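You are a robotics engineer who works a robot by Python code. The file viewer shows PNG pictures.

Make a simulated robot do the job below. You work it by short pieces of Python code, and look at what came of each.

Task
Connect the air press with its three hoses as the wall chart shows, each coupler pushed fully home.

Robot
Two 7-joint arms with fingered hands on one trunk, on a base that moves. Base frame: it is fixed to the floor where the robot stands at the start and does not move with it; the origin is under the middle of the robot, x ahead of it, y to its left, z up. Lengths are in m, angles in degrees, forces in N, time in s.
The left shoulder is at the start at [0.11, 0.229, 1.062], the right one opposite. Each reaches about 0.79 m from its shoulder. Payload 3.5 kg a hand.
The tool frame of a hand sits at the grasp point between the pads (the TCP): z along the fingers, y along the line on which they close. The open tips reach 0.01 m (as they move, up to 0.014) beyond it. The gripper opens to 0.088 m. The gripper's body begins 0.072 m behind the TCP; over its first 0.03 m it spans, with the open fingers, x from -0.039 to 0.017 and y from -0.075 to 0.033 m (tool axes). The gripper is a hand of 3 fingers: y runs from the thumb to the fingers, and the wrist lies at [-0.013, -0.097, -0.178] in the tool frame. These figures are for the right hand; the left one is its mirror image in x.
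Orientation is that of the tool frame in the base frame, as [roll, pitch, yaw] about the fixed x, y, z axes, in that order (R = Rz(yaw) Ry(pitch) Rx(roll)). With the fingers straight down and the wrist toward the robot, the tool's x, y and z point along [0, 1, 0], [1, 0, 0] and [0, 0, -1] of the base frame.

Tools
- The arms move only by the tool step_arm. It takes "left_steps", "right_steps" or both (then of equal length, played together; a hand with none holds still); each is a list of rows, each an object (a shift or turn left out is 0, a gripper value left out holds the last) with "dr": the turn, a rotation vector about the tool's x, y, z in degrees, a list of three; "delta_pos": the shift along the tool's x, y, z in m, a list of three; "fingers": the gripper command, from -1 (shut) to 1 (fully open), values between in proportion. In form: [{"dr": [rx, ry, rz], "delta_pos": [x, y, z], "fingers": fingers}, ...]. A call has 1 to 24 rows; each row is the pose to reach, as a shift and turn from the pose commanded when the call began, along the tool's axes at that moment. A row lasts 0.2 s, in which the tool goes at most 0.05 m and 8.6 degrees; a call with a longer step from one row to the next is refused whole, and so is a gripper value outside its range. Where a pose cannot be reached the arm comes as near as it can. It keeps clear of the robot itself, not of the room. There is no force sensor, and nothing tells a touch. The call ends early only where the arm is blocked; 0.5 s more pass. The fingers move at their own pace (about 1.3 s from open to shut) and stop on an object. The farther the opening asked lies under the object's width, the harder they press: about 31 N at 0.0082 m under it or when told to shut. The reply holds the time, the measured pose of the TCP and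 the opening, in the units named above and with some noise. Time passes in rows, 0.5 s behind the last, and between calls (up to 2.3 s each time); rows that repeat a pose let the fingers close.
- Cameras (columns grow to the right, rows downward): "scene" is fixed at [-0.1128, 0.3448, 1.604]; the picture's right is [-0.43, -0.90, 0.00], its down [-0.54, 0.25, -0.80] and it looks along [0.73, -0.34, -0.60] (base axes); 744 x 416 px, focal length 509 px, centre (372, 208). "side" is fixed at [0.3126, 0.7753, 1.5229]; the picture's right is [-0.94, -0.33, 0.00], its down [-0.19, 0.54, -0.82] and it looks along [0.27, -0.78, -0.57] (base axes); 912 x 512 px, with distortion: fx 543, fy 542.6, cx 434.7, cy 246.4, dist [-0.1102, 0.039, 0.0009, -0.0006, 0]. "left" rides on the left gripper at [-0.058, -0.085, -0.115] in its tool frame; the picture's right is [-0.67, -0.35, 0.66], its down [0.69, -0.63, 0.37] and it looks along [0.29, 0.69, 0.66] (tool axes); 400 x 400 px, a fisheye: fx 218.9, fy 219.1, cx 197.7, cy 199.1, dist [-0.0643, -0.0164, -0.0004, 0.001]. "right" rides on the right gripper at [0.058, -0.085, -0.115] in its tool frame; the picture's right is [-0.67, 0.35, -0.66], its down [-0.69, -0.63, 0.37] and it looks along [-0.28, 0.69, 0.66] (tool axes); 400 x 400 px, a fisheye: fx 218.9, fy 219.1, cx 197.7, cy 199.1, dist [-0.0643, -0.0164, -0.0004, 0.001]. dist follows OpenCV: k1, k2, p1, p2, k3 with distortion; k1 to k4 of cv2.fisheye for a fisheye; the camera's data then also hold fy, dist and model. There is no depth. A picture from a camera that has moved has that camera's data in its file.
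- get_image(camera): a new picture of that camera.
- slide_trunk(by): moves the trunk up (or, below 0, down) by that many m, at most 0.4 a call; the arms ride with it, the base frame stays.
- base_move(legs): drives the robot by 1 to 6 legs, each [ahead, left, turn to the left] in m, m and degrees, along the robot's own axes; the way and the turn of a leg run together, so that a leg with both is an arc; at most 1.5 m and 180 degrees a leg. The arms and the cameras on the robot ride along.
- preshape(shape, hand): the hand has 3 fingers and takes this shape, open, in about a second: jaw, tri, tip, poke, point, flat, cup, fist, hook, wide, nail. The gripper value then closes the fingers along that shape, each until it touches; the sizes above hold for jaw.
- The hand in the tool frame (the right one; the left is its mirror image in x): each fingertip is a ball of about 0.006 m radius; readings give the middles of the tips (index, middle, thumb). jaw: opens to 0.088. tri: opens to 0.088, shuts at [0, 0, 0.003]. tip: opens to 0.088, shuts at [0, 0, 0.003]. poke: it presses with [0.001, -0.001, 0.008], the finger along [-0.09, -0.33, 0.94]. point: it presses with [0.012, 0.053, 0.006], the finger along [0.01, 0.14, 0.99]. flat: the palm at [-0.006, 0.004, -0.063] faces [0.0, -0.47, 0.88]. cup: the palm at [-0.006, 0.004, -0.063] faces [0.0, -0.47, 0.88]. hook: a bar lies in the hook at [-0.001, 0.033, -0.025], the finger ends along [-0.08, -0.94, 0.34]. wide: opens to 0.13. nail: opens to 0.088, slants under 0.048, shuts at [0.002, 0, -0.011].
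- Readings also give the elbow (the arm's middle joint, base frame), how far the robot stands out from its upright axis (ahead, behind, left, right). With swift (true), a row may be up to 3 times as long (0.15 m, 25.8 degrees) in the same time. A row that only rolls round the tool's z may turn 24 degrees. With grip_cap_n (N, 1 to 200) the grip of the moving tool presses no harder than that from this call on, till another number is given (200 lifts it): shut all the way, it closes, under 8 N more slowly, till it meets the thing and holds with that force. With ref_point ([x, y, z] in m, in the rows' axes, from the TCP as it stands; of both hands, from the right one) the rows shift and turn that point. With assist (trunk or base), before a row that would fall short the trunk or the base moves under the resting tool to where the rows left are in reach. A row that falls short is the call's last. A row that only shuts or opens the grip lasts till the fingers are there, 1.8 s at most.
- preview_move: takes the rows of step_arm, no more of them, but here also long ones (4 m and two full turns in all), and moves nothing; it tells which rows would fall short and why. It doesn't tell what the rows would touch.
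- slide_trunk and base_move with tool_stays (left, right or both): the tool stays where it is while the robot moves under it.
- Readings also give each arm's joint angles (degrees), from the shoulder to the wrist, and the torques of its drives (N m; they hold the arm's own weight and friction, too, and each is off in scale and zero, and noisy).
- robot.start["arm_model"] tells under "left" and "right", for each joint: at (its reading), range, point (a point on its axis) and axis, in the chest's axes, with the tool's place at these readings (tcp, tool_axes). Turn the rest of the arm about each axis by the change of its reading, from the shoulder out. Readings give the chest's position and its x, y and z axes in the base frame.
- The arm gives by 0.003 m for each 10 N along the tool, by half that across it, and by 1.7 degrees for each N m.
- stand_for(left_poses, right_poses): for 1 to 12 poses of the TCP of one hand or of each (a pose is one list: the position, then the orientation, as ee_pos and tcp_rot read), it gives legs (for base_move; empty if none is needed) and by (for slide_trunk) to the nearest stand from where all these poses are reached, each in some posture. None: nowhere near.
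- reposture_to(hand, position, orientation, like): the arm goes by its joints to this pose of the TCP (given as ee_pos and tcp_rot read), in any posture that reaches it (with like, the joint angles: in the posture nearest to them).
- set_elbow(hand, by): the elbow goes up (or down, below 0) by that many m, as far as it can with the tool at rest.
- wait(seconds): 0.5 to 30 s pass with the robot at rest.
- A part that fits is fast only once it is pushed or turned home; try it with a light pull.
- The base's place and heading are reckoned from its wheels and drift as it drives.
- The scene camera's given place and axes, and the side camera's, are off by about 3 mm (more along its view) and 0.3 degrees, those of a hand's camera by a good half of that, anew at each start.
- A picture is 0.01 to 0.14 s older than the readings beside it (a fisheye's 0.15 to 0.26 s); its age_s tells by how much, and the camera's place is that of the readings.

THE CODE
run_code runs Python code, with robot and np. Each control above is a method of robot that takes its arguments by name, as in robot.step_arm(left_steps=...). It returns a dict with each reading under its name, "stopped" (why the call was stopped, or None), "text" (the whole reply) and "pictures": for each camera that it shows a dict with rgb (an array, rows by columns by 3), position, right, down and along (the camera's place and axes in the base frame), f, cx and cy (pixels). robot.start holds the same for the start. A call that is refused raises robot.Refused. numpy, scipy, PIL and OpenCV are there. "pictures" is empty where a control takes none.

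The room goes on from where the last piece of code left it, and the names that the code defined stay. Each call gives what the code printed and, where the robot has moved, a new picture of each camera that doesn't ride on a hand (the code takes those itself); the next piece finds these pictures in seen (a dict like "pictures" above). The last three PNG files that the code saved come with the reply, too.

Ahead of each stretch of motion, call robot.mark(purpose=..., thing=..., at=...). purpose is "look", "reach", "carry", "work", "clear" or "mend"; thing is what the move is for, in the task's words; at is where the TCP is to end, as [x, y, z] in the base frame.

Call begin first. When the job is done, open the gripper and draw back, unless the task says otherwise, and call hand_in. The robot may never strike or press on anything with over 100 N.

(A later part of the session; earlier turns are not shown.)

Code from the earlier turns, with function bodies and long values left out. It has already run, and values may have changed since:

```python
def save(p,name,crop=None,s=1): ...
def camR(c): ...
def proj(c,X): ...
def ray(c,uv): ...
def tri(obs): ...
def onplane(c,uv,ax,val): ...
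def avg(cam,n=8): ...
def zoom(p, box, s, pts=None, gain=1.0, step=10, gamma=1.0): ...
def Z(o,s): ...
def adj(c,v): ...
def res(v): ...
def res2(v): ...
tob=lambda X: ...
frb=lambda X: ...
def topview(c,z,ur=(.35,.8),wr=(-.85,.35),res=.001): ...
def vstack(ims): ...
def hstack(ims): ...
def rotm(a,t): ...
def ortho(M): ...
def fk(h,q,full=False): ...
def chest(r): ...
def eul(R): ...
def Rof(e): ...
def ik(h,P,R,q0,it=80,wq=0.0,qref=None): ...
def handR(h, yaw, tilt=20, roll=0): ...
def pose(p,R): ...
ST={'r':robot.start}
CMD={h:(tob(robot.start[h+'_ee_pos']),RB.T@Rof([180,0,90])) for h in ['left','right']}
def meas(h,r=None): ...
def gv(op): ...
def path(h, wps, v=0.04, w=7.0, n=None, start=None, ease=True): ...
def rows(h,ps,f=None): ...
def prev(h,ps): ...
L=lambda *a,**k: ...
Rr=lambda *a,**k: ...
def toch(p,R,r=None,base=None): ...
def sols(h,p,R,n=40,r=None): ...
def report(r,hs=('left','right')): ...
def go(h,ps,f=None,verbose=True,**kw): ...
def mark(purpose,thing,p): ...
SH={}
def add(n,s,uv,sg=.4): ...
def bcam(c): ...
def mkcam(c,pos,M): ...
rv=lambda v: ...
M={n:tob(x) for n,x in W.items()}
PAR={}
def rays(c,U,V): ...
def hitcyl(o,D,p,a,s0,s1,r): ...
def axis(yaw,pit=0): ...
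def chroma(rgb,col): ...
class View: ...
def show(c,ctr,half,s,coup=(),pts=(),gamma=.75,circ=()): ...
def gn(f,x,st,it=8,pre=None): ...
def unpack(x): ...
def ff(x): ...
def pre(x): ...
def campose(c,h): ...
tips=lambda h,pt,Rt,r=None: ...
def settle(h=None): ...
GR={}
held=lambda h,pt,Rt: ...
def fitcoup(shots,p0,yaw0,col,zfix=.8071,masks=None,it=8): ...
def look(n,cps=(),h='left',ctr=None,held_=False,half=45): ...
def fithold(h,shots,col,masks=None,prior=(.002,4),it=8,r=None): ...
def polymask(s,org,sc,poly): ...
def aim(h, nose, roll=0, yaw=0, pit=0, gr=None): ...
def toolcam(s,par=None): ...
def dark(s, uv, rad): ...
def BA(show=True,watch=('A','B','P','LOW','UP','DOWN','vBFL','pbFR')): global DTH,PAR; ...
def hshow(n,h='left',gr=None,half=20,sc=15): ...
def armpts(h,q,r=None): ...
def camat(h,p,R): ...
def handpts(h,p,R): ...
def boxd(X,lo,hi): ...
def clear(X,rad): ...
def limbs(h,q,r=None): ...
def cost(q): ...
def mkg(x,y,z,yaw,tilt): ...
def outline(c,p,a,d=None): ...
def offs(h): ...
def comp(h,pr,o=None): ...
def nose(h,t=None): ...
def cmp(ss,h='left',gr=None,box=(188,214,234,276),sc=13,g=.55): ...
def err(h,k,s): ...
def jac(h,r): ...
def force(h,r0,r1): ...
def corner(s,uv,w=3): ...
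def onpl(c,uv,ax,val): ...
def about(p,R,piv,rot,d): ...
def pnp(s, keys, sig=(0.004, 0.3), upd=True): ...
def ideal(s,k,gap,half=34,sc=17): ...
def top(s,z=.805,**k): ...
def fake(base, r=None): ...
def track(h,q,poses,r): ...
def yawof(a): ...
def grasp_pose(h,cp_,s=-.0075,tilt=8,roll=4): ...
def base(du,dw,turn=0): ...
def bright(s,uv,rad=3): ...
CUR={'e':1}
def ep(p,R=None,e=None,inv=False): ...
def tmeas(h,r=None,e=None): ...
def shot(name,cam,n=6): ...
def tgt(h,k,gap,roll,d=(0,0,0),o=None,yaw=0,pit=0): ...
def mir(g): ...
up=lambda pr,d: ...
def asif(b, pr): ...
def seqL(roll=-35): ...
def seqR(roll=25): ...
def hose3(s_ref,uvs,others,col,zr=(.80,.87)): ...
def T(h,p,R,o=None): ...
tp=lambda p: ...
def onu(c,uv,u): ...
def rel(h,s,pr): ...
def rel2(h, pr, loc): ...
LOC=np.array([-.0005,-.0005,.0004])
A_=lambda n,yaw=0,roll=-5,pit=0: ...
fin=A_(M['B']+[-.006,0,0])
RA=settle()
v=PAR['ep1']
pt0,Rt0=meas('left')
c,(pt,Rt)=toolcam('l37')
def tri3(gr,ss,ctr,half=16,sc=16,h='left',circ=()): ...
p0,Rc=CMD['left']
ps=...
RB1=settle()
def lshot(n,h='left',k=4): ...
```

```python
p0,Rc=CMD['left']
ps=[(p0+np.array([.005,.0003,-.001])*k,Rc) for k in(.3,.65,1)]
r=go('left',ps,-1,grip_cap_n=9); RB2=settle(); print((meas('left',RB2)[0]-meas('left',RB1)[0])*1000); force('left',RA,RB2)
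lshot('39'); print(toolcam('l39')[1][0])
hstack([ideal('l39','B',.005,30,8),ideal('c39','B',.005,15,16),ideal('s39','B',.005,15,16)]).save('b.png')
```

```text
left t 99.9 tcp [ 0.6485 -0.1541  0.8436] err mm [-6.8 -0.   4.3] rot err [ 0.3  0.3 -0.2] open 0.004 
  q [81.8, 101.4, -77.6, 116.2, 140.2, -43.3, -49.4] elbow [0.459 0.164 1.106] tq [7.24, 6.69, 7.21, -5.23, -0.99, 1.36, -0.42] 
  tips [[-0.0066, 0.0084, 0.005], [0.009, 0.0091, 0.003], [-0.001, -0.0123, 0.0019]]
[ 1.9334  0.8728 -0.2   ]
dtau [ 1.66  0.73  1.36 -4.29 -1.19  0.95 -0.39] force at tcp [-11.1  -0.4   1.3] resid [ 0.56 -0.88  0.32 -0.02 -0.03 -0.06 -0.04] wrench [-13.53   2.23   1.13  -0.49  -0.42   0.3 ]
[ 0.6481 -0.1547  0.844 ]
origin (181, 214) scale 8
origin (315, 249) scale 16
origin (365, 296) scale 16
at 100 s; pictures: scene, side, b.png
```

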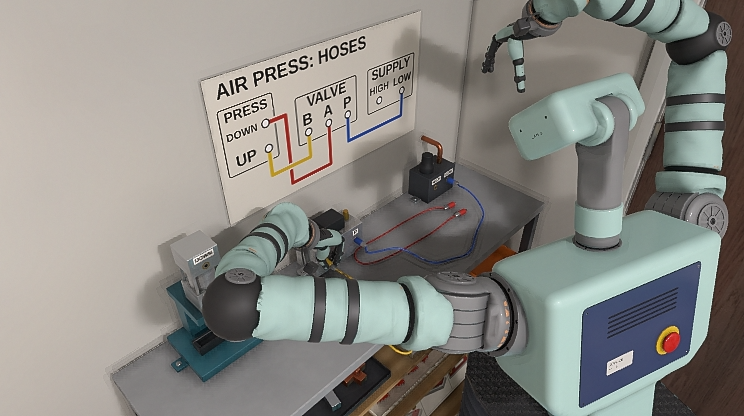

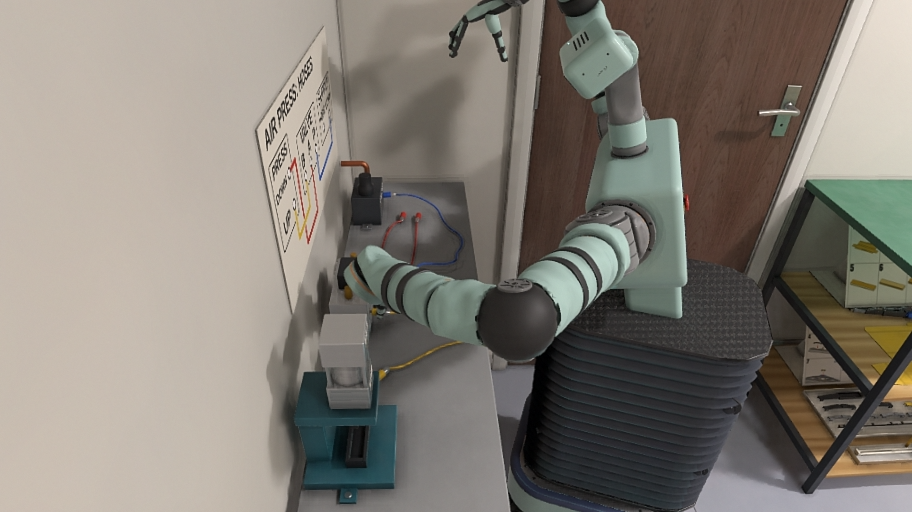

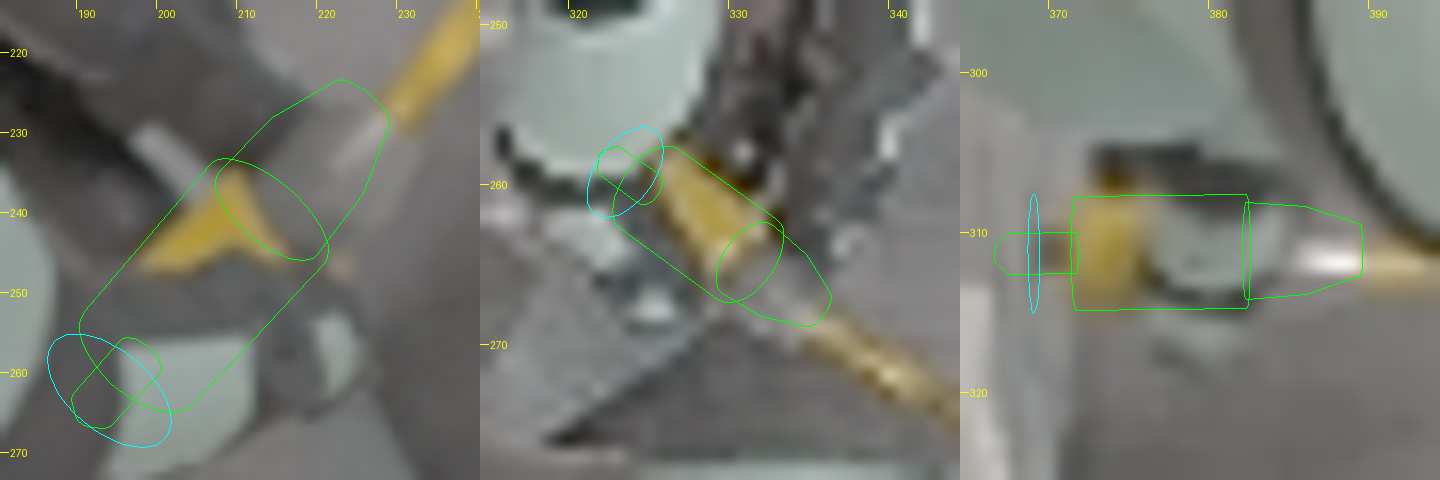

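```python
p0,Rc=CMD['left']; g0=np.array([.6474,-.1549,.8370]); u0=p0+[-.005,0,0]
r=go('left',[(u0,Rc),(u0,Rc),(u0,Rc),((u0+g0)/2,Rc),(g0,Rc)],[-1,-1,gv(.018),gv(.018),gv(.018)]); RB3=r
ps=[(g0,Rc)]*3+[(g0+np.array([.018,.001,-.0005])*k,Rc) for k in(.08,.25,.45,.65,.85,1)]
r=go('left',ps,-1,grip_cap_n=22); RB4=settle(); print((meas('left',RB4)[0]-meas('left',RB3)[0])*1000); force('left',RB3,RB4)
lshot('40'); print(toolcam('l40')[1][0])
hstack([ideal('l40','B',.0,30,8),ideal('c40','B',.0,15,16),ideal('s40','B',.0,15,16)]).save('b.png')
```

```text
left t 102.4 tcp [ 0.6442 -0.155   0.8412] err mm [-3.2 -0.1  4.2] rot err [ 0.4 -0.  -0.1] open 0.0164 
  q [81.5, 102.2, -77.7, 117.9, 138.7, -41.9, -48.8] elbow [0.458 0.165 1.104] tq [5.63, 4.89, 5.75, -0.98, 0.11, 0.45, -0.02] 
  tips [[-0.0051, 0.0149, 0.0038], [0.0086, 0.015, 0.0032], [0.0006, -0.0159, 0.0031]]
left t 105.2 tcp [ 0.6545 -0.1544  0.8408] err mm [-10.9  -0.5   4.3] rot err [ 0.4  0.6 -0.5] open 0.0057 
  q [81.2, 99.8, -77.2, 113.9, 141.1, -44.3, -50.1] elbow [0.465 0.159 1.101] tq [9.71, 7.24, 8.91, -8.87, -1.89, 2.84, -0.69] 
  tips [[-0.0054, 0.0087, 0.0025], [0.0093, 0.0099, 0.0026], [-0.0083, -0.0075, 0.0021]]
[10.4295  0.4413 -0.5   ]
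dtau [ 3.75  3.06  3.08 -7.9  -2.1   2.44 -0.65] force at tcp [-22.1   1.3   0.6] resid [ 0.39  0.31 -0.08  0.16 -0.11  0.02  0.02] wrench [-20.51   1.27   0.17  -0.18   0.36  -0.31]
[ 0.6541 -0.155   0.8411]
origin (179, 212) scale 8
origin (313, 248) scale 16
origin (363, 296) scale 16
at 106 s; pictures: scene, side, b.png
```

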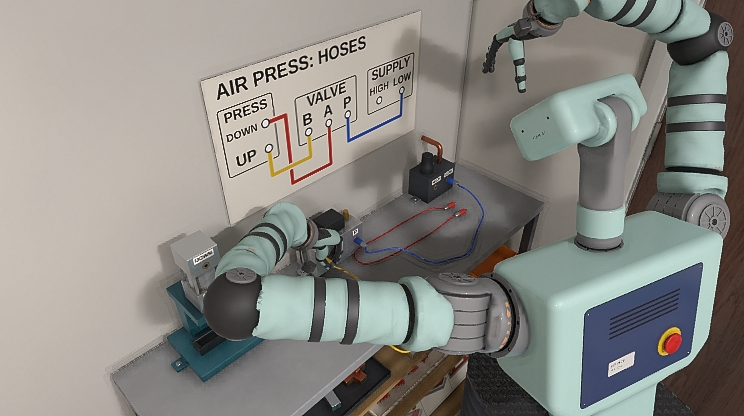

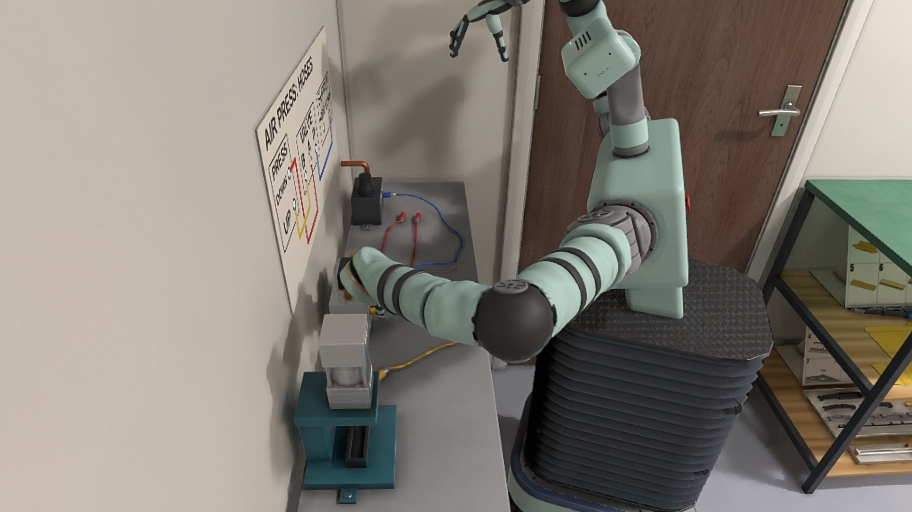

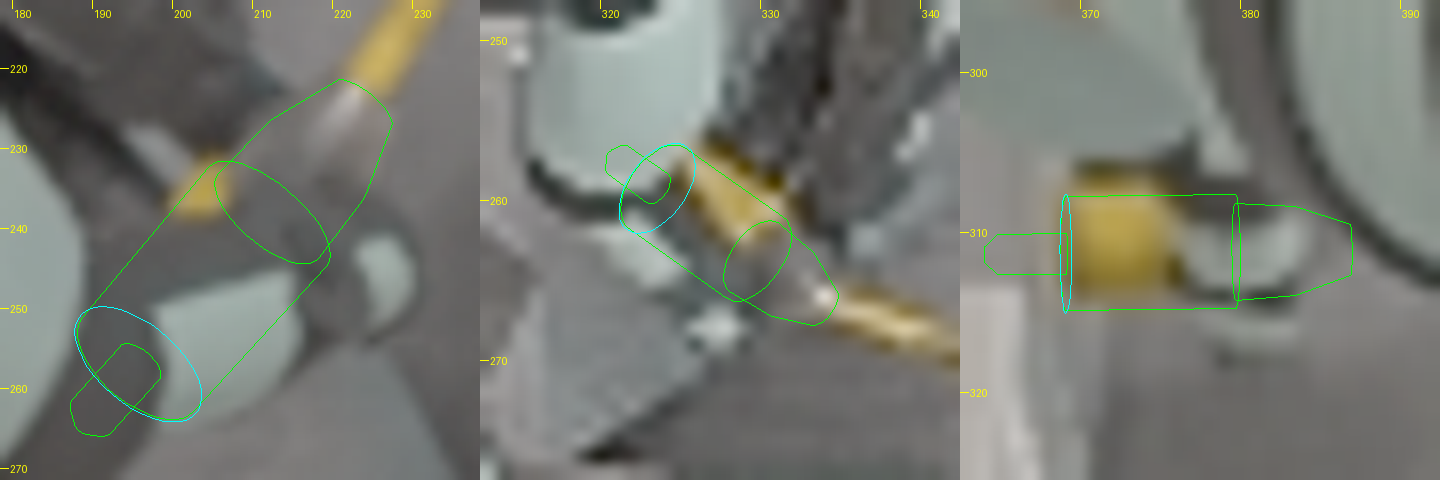

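```python
p0,Rc=CMD['left']
mark('work','light pull on the yellow coupler in B',meas('left')[0]+[-.009,0,0])
ps=[(p0+np.array([-.0195,-.0008,.0003])*k,Rc) for k in(.15,.4,.65,.87,1)]
r=go('left',ps,-1); RB5=settle(); force('left',RB3,RB5)
lshot('41'); print(toolcam('l41')[1][0])
hstack([ideal('l41','B',.0,30,8),ideal('c41','B',.0,15,16),ideal('s41','B',.0,15,16)]).save('b.png')
```

```text
left t 107.8 tcp [ 0.6437 -0.1532  0.8387] err mm [-2.2  1.5  1.9] rot err [ 0.4 -0.  -0.2] open 0.0071 
  q [80.5, 102.1, -77.0, 117.9, 138.6, -41.6, -49.1] elbow [0.458 0.162 1.103] tq [5.67, 5.48, 5.03, -1.44, -0.07, 0.26, 0.01] 
  tips [[-0.0061, 0.009, 0.0031], [0.009, 0.0108, 0.0031], [-0.006, -0.0075, 0.0016]]
dtau [-0.25  2.22 -0.79 -1.32 -0.48 -0.33  0.01] force at tcp [-0.8 -4.7 -0.9] resid [ 0.22  0.27 -0.34 -0.04 -0.03  0.04  0.07] wrench [-0.07 -5.05 -0.69 -0.03  0.16 -0.22]
[ 0.6427 -0.1558  0.8397]
origin (168, 223) scale 8
origin (313, 248) scale 16
origin (363, 296) scale 16
at 108 s; pictures: scene, side, b.png
```

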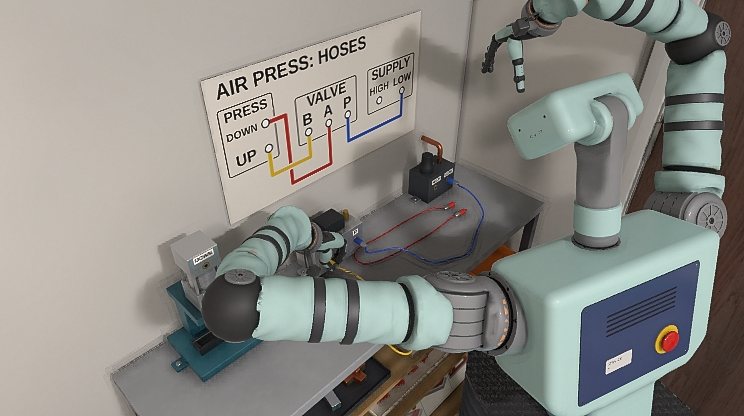

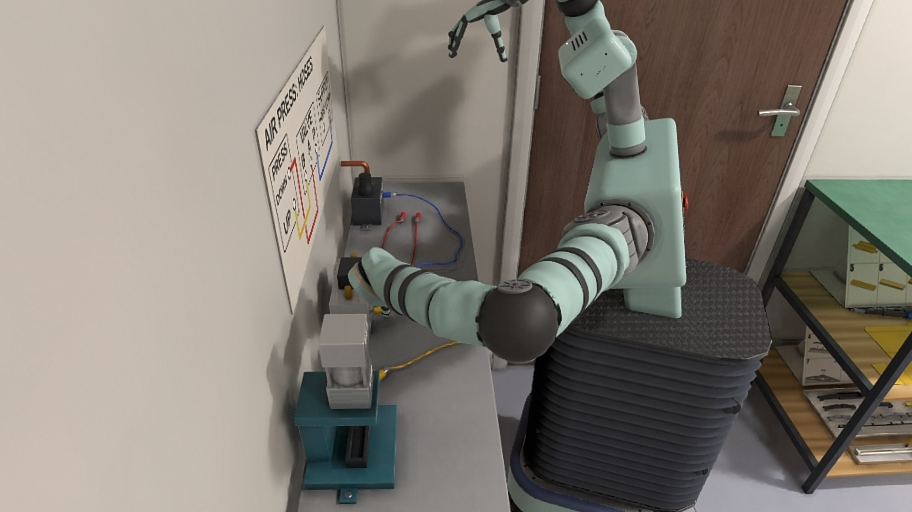

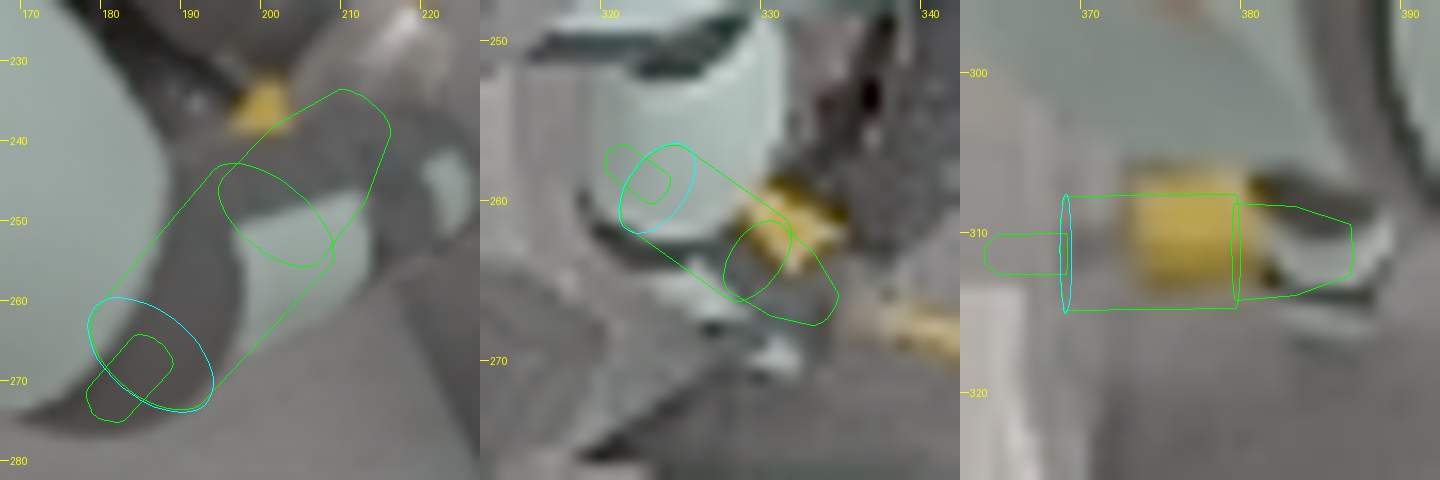

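```python
hstack([zoom(SH['s40'],(355,290,395,325),16,gamma=.7),zoom(SH['s41'],(355,290,395,325),16,gamma=.7)]).save('a.png')
hstack([zoom(SH['c40'],(300,230,350,280),13,gamma=.7),zoom(SH['c41'],(300,230,350,280),13,gamma=.7)]).save('b.png')
hstack([zoom(SH['l40'],(120,190,250,320),5,gamma=.6),zoom(SH['l41'],(120,190,250,320),5,gamma=.6)]).save('c.png')
print(meas('left'), ST['r']['left_fingertips'])
```

```text
(array([ 0.6432, -0.1553,  0.8393]), array([[ 0.9896, -0.048 ,  0.1356],
       [-0.0363, -0.9955, -0.087 ],
       [ 0.1392,  0.0811, -0.9869]])) [[-0.0018, 0.0091, 0.0028], [0.0102, 0.011, 0.0028], [-0.0059, -0.0065, 0.0007]]
at 108 s; pictures: a.png, b.png, c.png
```

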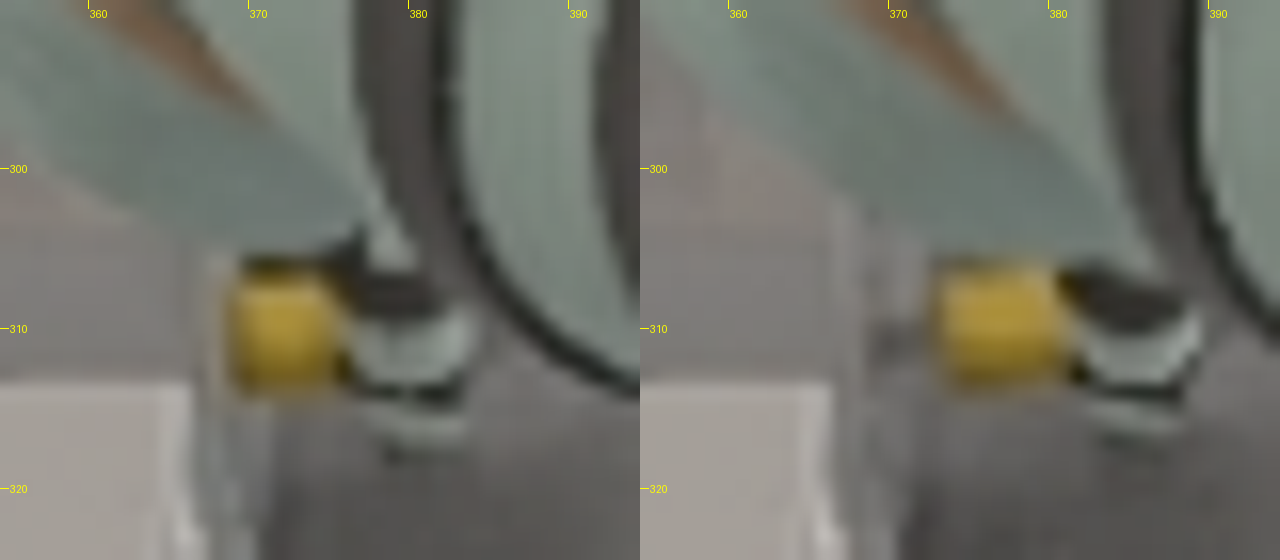

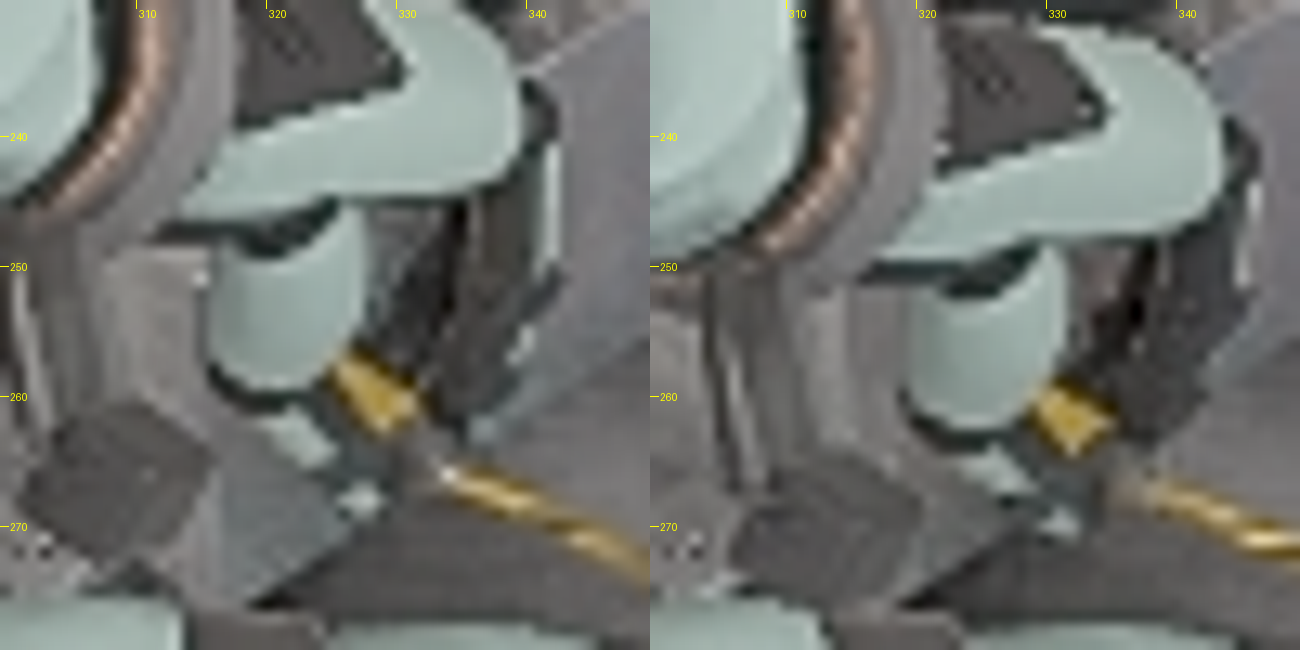

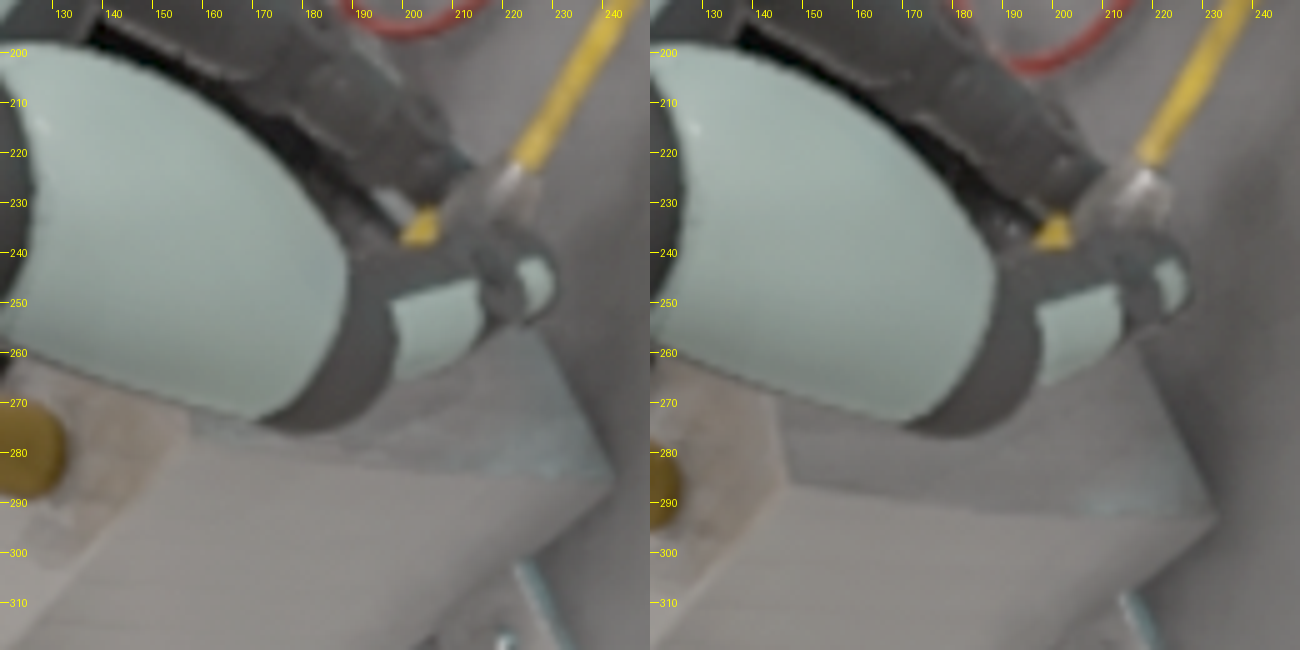

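```python
p0,Rc=CMD['left']
mark('mend','yellow coupler: press it into B again',meas('left')[0]+[.004,0,0])
ps=[(p0+np.array([.008,0,.0005])*k,Rc) for k in(.2,.5,.8,1)]
r=go('left',ps,-1,grip_cap_n=11); RB6=settle(); force('left',RB3,RB6)
lshot('42'); print(toolcam('l42')[1][0])
hstack([ideal('l42','B',.005,30,8),ideal('c42','B',.005,15,16),ideal('s42','B',.005,15,16)]).save('b.png')
```

```text
left t 109.5 tcp [ 0.6487 -0.1539  0.8399] err mm [-5.2  0.8  2.6] rot err [ 0.3  0.3 -0.3] open 0.0073 
  q [80.6, 101.2, -76.7, 116.2, 139.6, -42.8, -49.4] elbow [0.458 0.161 1.102] tq [6.8, 7.02, 6.74, -4.39, -0.78, 1.01, -0.27] 
  tips [[-0.0056, 0.0087, 0.0043], [0.0102, 0.011, 0.0028], [-0.0087, -0.0068, 0.0018]]
dtau [ 1.61  2.24  1.04 -3.67 -0.97  0.59 -0.2 ] force at tcp [-7.7 -3.1 -1.7] resid [ 0.41 -0.29 -0.07 -0.05 -0.06  0.    0.06] wrench [-8.44 -1.73 -1.65 -0.36 -0.09 -0.05]
[ 0.6482 -0.1546  0.8402]
origin (177, 213) scale 8
origin (315, 249) scale 16
origin (365, 296) scale 16
at 110 s; pictures: scene, side, b.png
```

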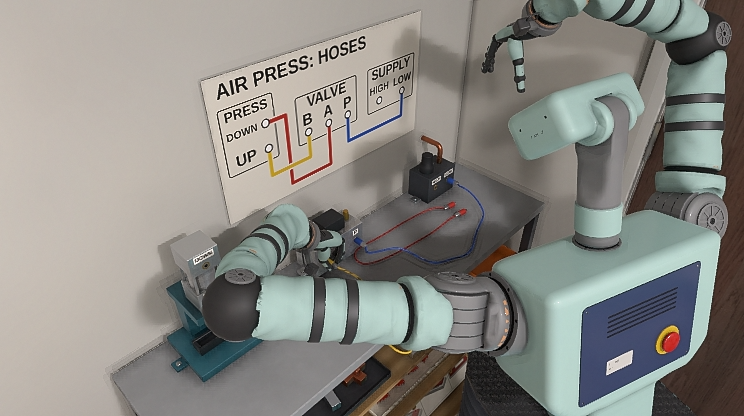

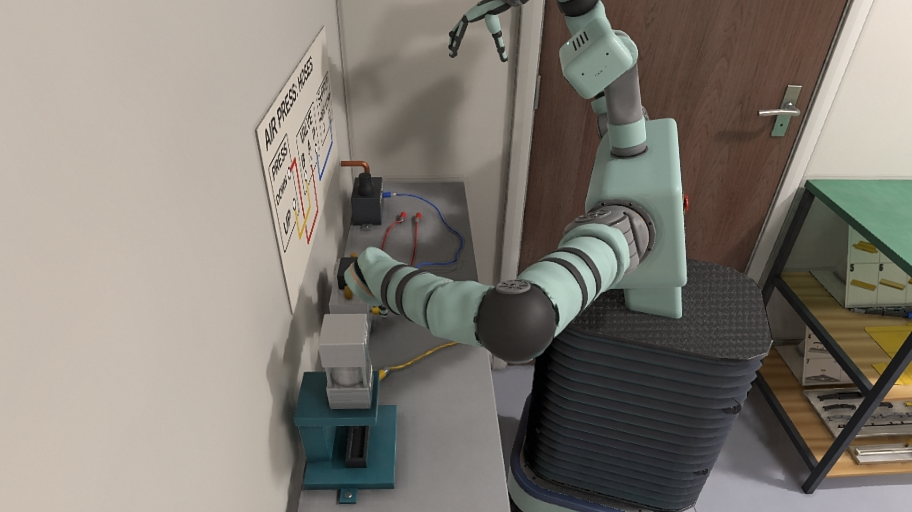

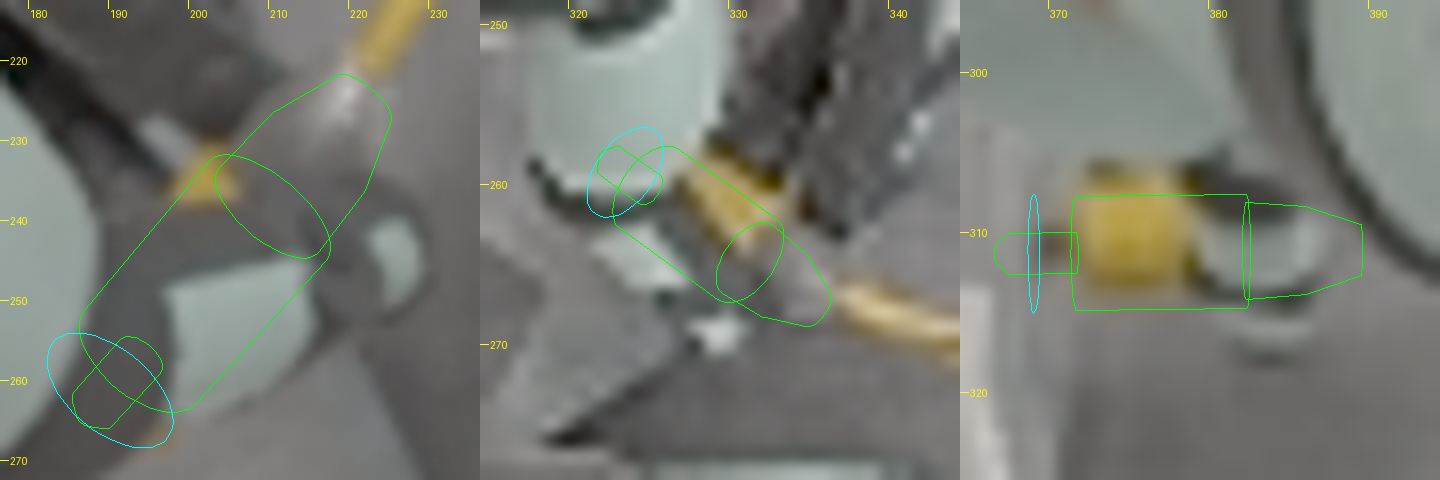

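```python
p0,Rc=CMD['left']; OB_=offs('left') ; OU=(np.array([-.0029,0,.0037]),rv(np.radians([.3,.1,-.1])))
GP=mkg(13,-1.2,2.6,-7,10)
pr=aim('left',M['B']+[.004,0,-.0005],-4,gr=GP); g0,Rg=comp('left',(pr[0]-LOC,pr[1]),OU); print(pr[0],g0,p0)
u0=p0+[-.0035,0,0]
r=go('left',[(u0,Rc),(u0,Rc),(u0,Rc)]+path('left',[(g0,Rg)],n=2,start=(u0,Rc)),[-1,-1,gv(.018),gv(.018),gv(.018)]); RB7=settle()
lshot('43'); print(toolcam('l43')[1][0])
hstack([ideal('l43','B',.005,30,8),ideal('c43','B',.005,15,16),ideal('s43','B',.005,15,16)]).save('b.png')
```

```text
[ 0.6411 -0.1551  0.8398] [ 0.6445 -0.1546  0.8357] [ 0.6539 -0.1547  0.8373]
left t 112.7 tcp [ 0.6414 -0.1548  0.8375] err mm [-3.1 -0.2  1.8] rot err [0.1 0.4 0.1] open 0.0187 
  q [80.3, 101.8, -76.2, 118.4, 137.8, -43.5, -51.3] elbow [0.459 0.166 1.104] tq [6.69, 5.01, 6.0, -0.62, 0.14, 0.49, 0.03] 
  tips [[-0.005, 0.0156, 0.0031], [0.0085, 0.0147, 0.0032], [-0.0003, -0.0151, 0.0022]]
[ 0.6409 -0.1555  0.8379]
origin (169, 220) scale 8
origin (315, 249) scale 16
origin (365, 296) scale 16
at 113 s; pictures: scene, side, b.png
```

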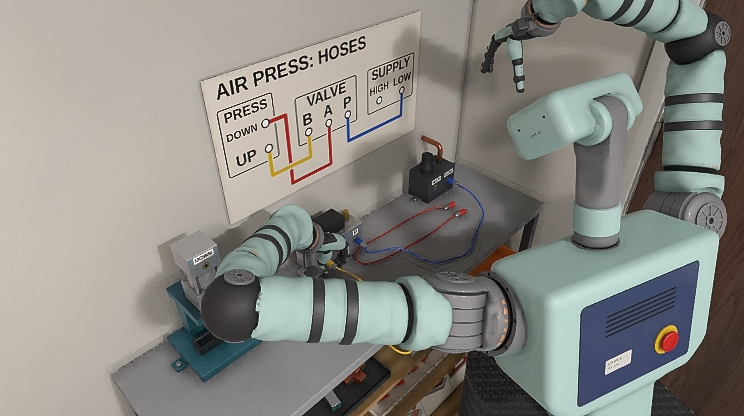

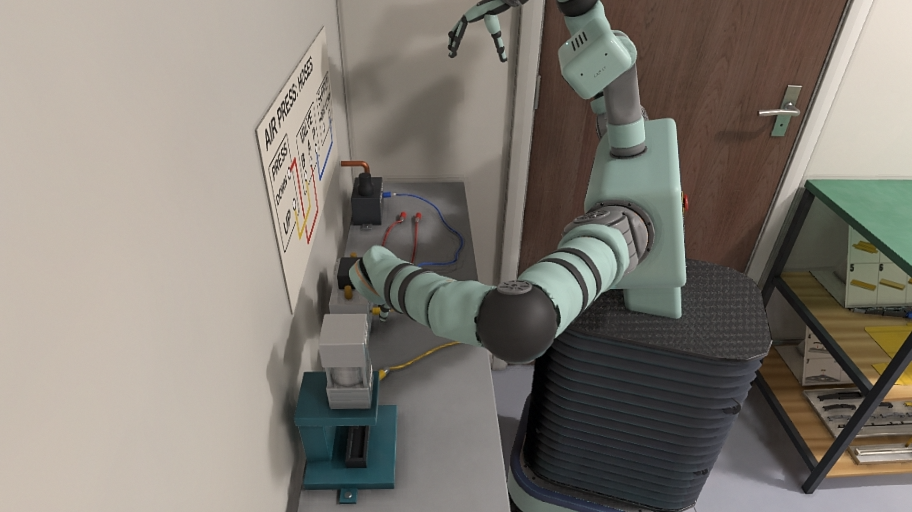

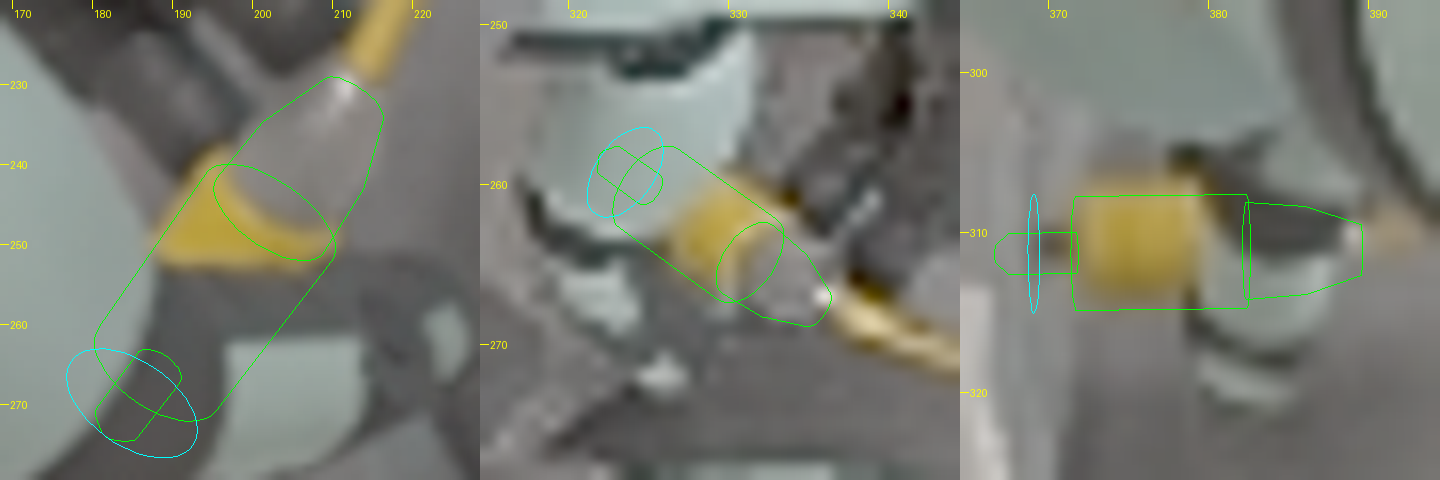

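```python
p0,Rc=CMD['left']; g0=p0+[0,0,.001]
mark('work','yellow hose coupler into valve B',meas('left')[0]+[.009,0,.002])
ps=[(g0,Rc)]*3+[(g0+np.array([.019,.001,.0003])*k,Rc) for k in(.08,.25,.45,.65,.85,1)]
r=go('left',ps,-1,grip_cap_n=32); RB8=settle(); print((meas('left',RB8)[0]-meas('left',RB7)[0])*1000); force('left',RB7,RB8); print(RB8['left_fingertips'])
lshot('44',k=8); print(toolcam('l44')[1][0])
hstack([ideal('l44','B',.0,30,8),ideal('c44','B',.0,15,16),ideal('s44','B',.0,15,16)]).save('b.png')
hstack([zoom(SH['s40'],(355,290,395,325),16,gamma=.7),zoom(SH['s44'],(355,290,395,325),16,gamma=.7)]).save('a.png')
```

```text
left t 115.4 tcp [ 0.6516 -0.1554  0.84  ] err mm [-11.9  -1.8   3. ] rot err [ 0.3  0.3 -0.8] open 0.0069 
  q [80.2, 99.6, -75.5, 114.5, 140.0, -46.1, -53.1] elbow [0.465 0.16  1.1  ] tq [11.61, 11.22, 11.32, -11.19, -2.26, 3.08, -0.61] 
  tips [[-0.0064, 0.0096, 0.0031], [0.011, 0.0094, 0.0027], [-0.0083, -0.0012, -0.0012]]
[10.4273 -0.4131  2.4   ]
dtau [  5.65   6.07   5.24 -10.38  -2.52   2.66  -0.58] force at tcp [-24.7  -3.6  -7.4] resid [-0.17  0.01 -0.19 -0.14 -0.12  0.07  0.2 ] wrench [-24.5   -2.44  -6.98  -0.45   0.12  -0.39]
[[-0.0064, 0.0096, 0.0031], [0.011, 0.0094, 0.0027], [-0.0083, -0.0012, -0.0012]]
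[ 0.6514 -0.1559  0.8403]
origin (176, 216) scale 8
origin (313, 248) scale 16
origin (363, 296) scale 16
at 116 s; pictures: scene, side, b.png, a.png
```

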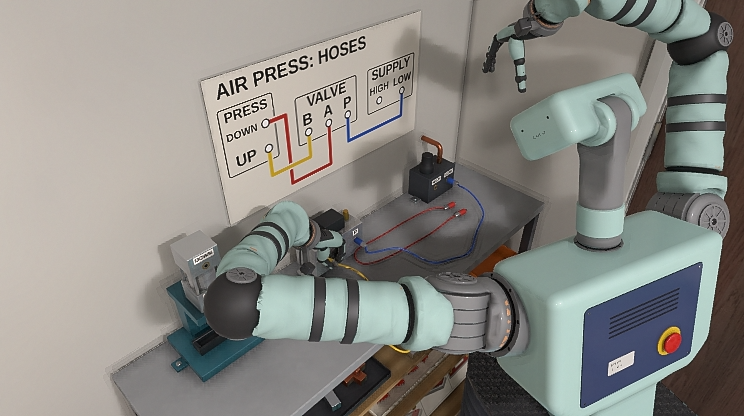

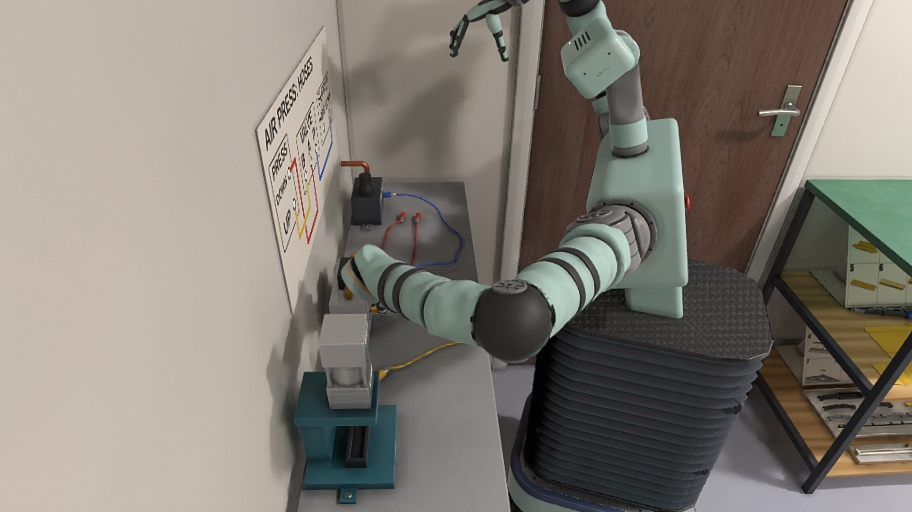

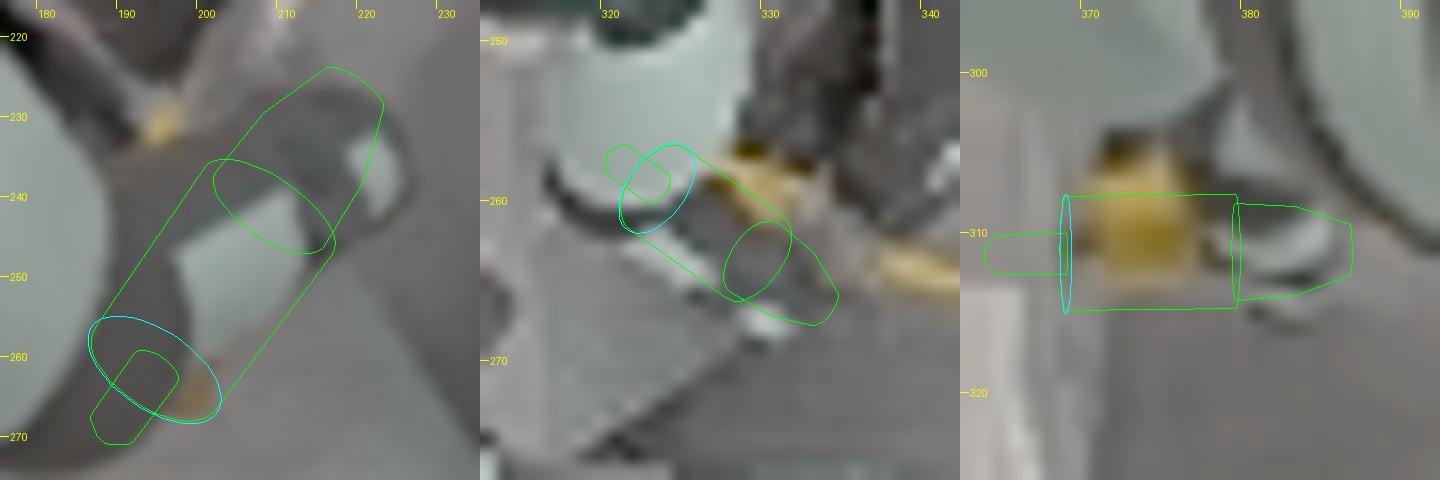

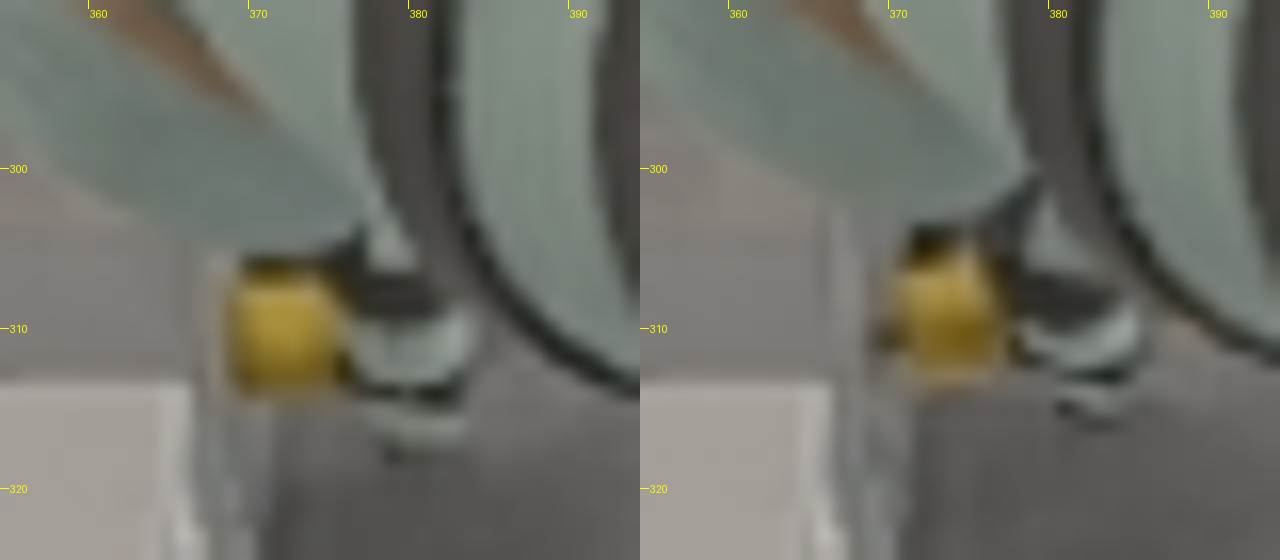

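```python
p0,Rc=CMD['left']; OU=(np.array([-.003,0,.0028]),rv(np.radians([.2,.3,0])))
GP=mkg(7.7,-2.1,6.6,-15,25)
pr=aim('left',M['B']+[.0058,0,-.0003],-4,gr=GP); g0,Rg=comp('left',(pr[0]-LOC,pr[1]),OU); print(pr[0],g0,p0)
mark('mend','yellow coupler in B: take the sleeve anew',pr[0])
u0=p0+[-.0105,-.0005,0]
ps=[((p0+u0)/2,Rc),(u0,Rc),(u0,Rc)]+path('left',[(g0,Rg)],n=4,start=(u0,Rc))
q,e=ik('left',*toch(g0,Rg),ST['r']['left_joint angles']); print(q.round(),e); X,rad=limbs('left',q); print(clear(X,rad).round(3))
r=go('left',ps,[-1,-1]+[gv(.02)]*5); RB9=settle()
lshot('45'); print(toolcam('l45')[1][0]-pr[0])
hstack([ideal('l45','B',.0037,30,8),ideal('c45','B',.0037,15,16),ideal('s45','B',.0037,15,16)]).save('b.png')
```

```text
[ 0.6463 -0.1552  0.8425] [ 0.6498 -0.1547  0.8393] [ 0.6635 -0.1536  0.837 ]
[ 79. 102. -76. 122. 123. -36. -58.] 2.4700408977918814e-06
[0.015 0.019 0.032 0.04  0.04  0.087 0.101 0.138 0.092 0.054 0.05  0.082 0.232 0.224 0.22  0.176 0.138]
left t 118.4 tcp [ 0.6479 -0.1536  0.843 ] err mm [-1.9  1.1  3.7] rot err [0.4 0.3 0.1] open 0.0216 
  q [79.0, 104.0, -74.4, 124.4, 122.3, -37.2, -55.4] elbow [0.449 0.17  1.11 ] tq [5.52, 5.97, 5.51, -0.7, 0.1, 0.45, 0.05] 
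  tips [[-0.0053, 0.0167, 0.0026], [0.0095, 0.0159, 0.0038], [0.0001, -0.0168, 0.002]]
[0.001  0.0012 0.0009]
origin (179, 215) scale 8
origin (315, 249) scale 16
origin (365, 296) scale 16
at 119 s; pictures: scene, side, b.png
```

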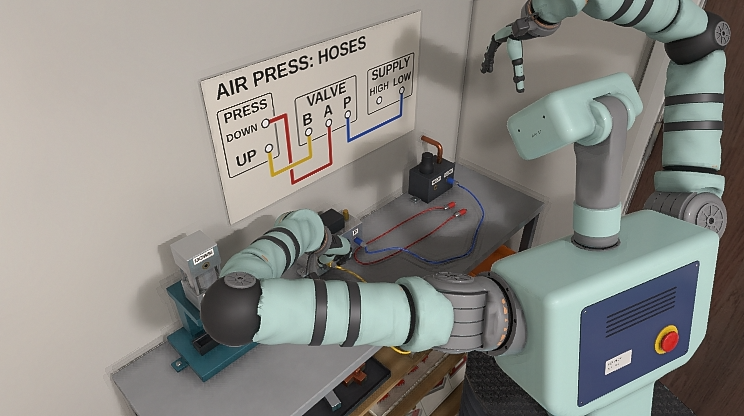

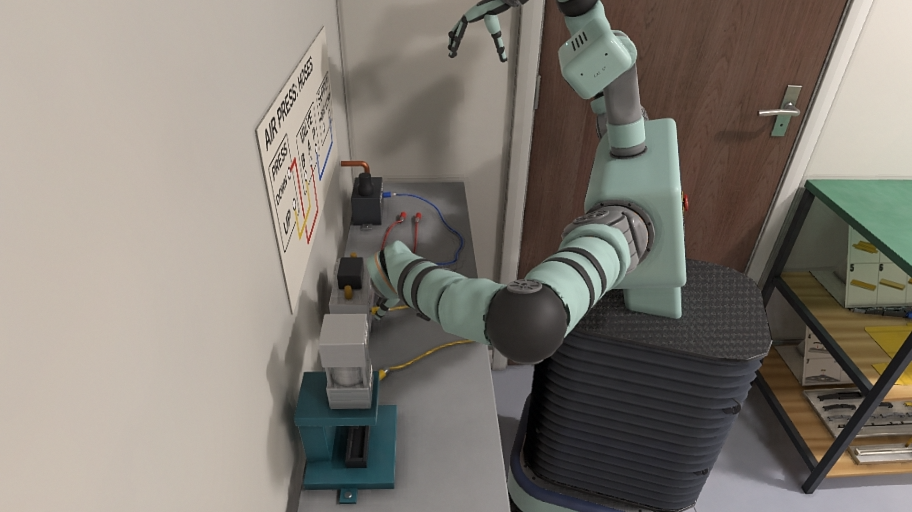

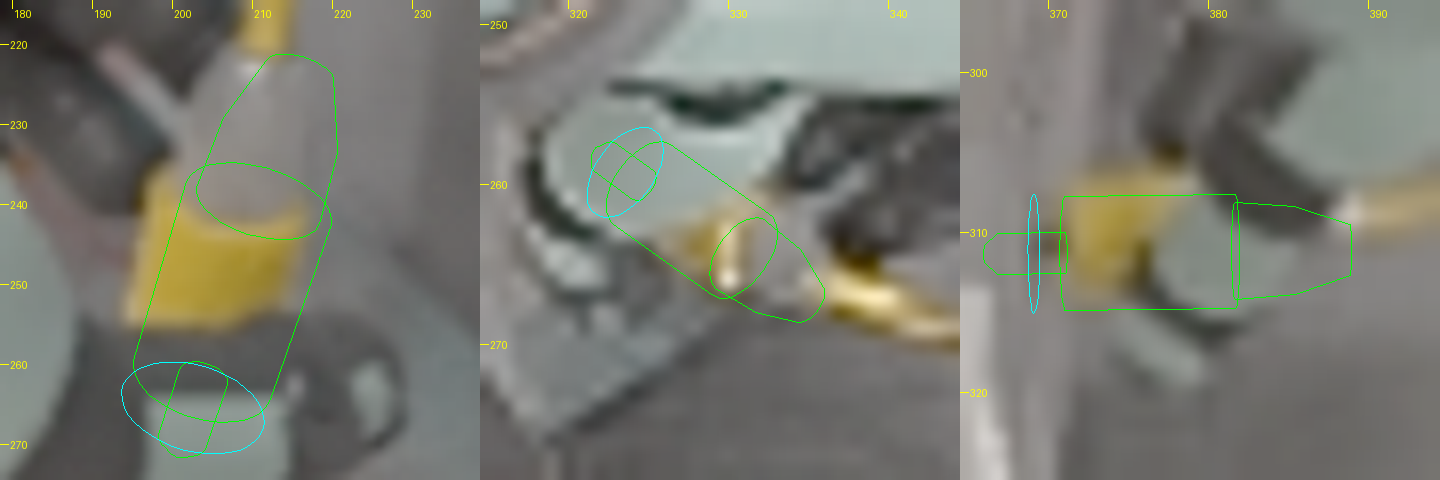

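```python
p0,Rc=CMD['left']; g0=p0+[-.002,-.0005,0]
mark('work','yellow hose coupler into valve B',meas('left')[0]+[.007,0,-.001])
ps=[(g0,Rc)]*3+[(g0+np.array(d),Rc) for d in([.001,0,-.001],[.004,.0002,-.0018],[.008,.0005,-.002],[.012,.0008,-.002],[.015,.001,-.002],[.017,.001,-.002])]
r=go('left',ps,-1,grip_cap_n=22); RB10=settle(); print((meas('left',RB10)[0]-meas('left',RB9)[0])*1000); force('left',RB9,RB10); print(RB10['left_fingertips'])
lshot('46',k=8); print(toolcam('l46')[1][0])
hstack([ideal('l46','B',.0,30,8),ideal('c46','B',.0,15,16),ideal('s46','B',.0,15,16)]).save('b.png')
hstack([zoom(SH['s40'],(355,290,395,325),16,gamma=.7),zoom(SH['s46'],(355,290,395,325),16,gamma=.7)]).save('a.png')
```

```text
left t 121.0 tcp [ 0.6553 -0.1524  0.8415] err mm [-9.4  1.7  4.2] rot err [ 0.1  0.4 -0.3] open 0.0097 
  q [78.4, 102.4, -74.0, 121.3, 125.1, -38.2, -58.4] elbow [0.453 0.167 1.103] tq [9.28, 7.61, 9.03, -6.62, -1.45, 2.08, -0.5] 
  tips [[-0.0079, 0.0094, 0.0028], [0.0086, 0.0083, 0.0014], [-0.0052, -0.0069, 0.0017]]
[ 7.3176  0.976  -1.9   ]
dtau [ 3.61  2.28  4.12 -6.24 -1.52  1.79 -0.56] force at tcp [-16.8   1.9  -3.4] resid [-0.56  0.01  0.18 -0.04  0.05 -0.   -0.01] wrench [-17.03   1.4   -3.35   0.14  -0.1    0.12]
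[[-0.0059, 0.0099, 0.0025], [0.0101, 0.0088, 0.0028], [-0.0052, -0.0069, 0.0017]]
[ 0.6546 -0.1529  0.8415]
origin (178, 210) scale 8
origin (313, 248) scale 16
origin (363, 296) scale 16
at 122 s; pictures: scene, side, b.png, a.png
```

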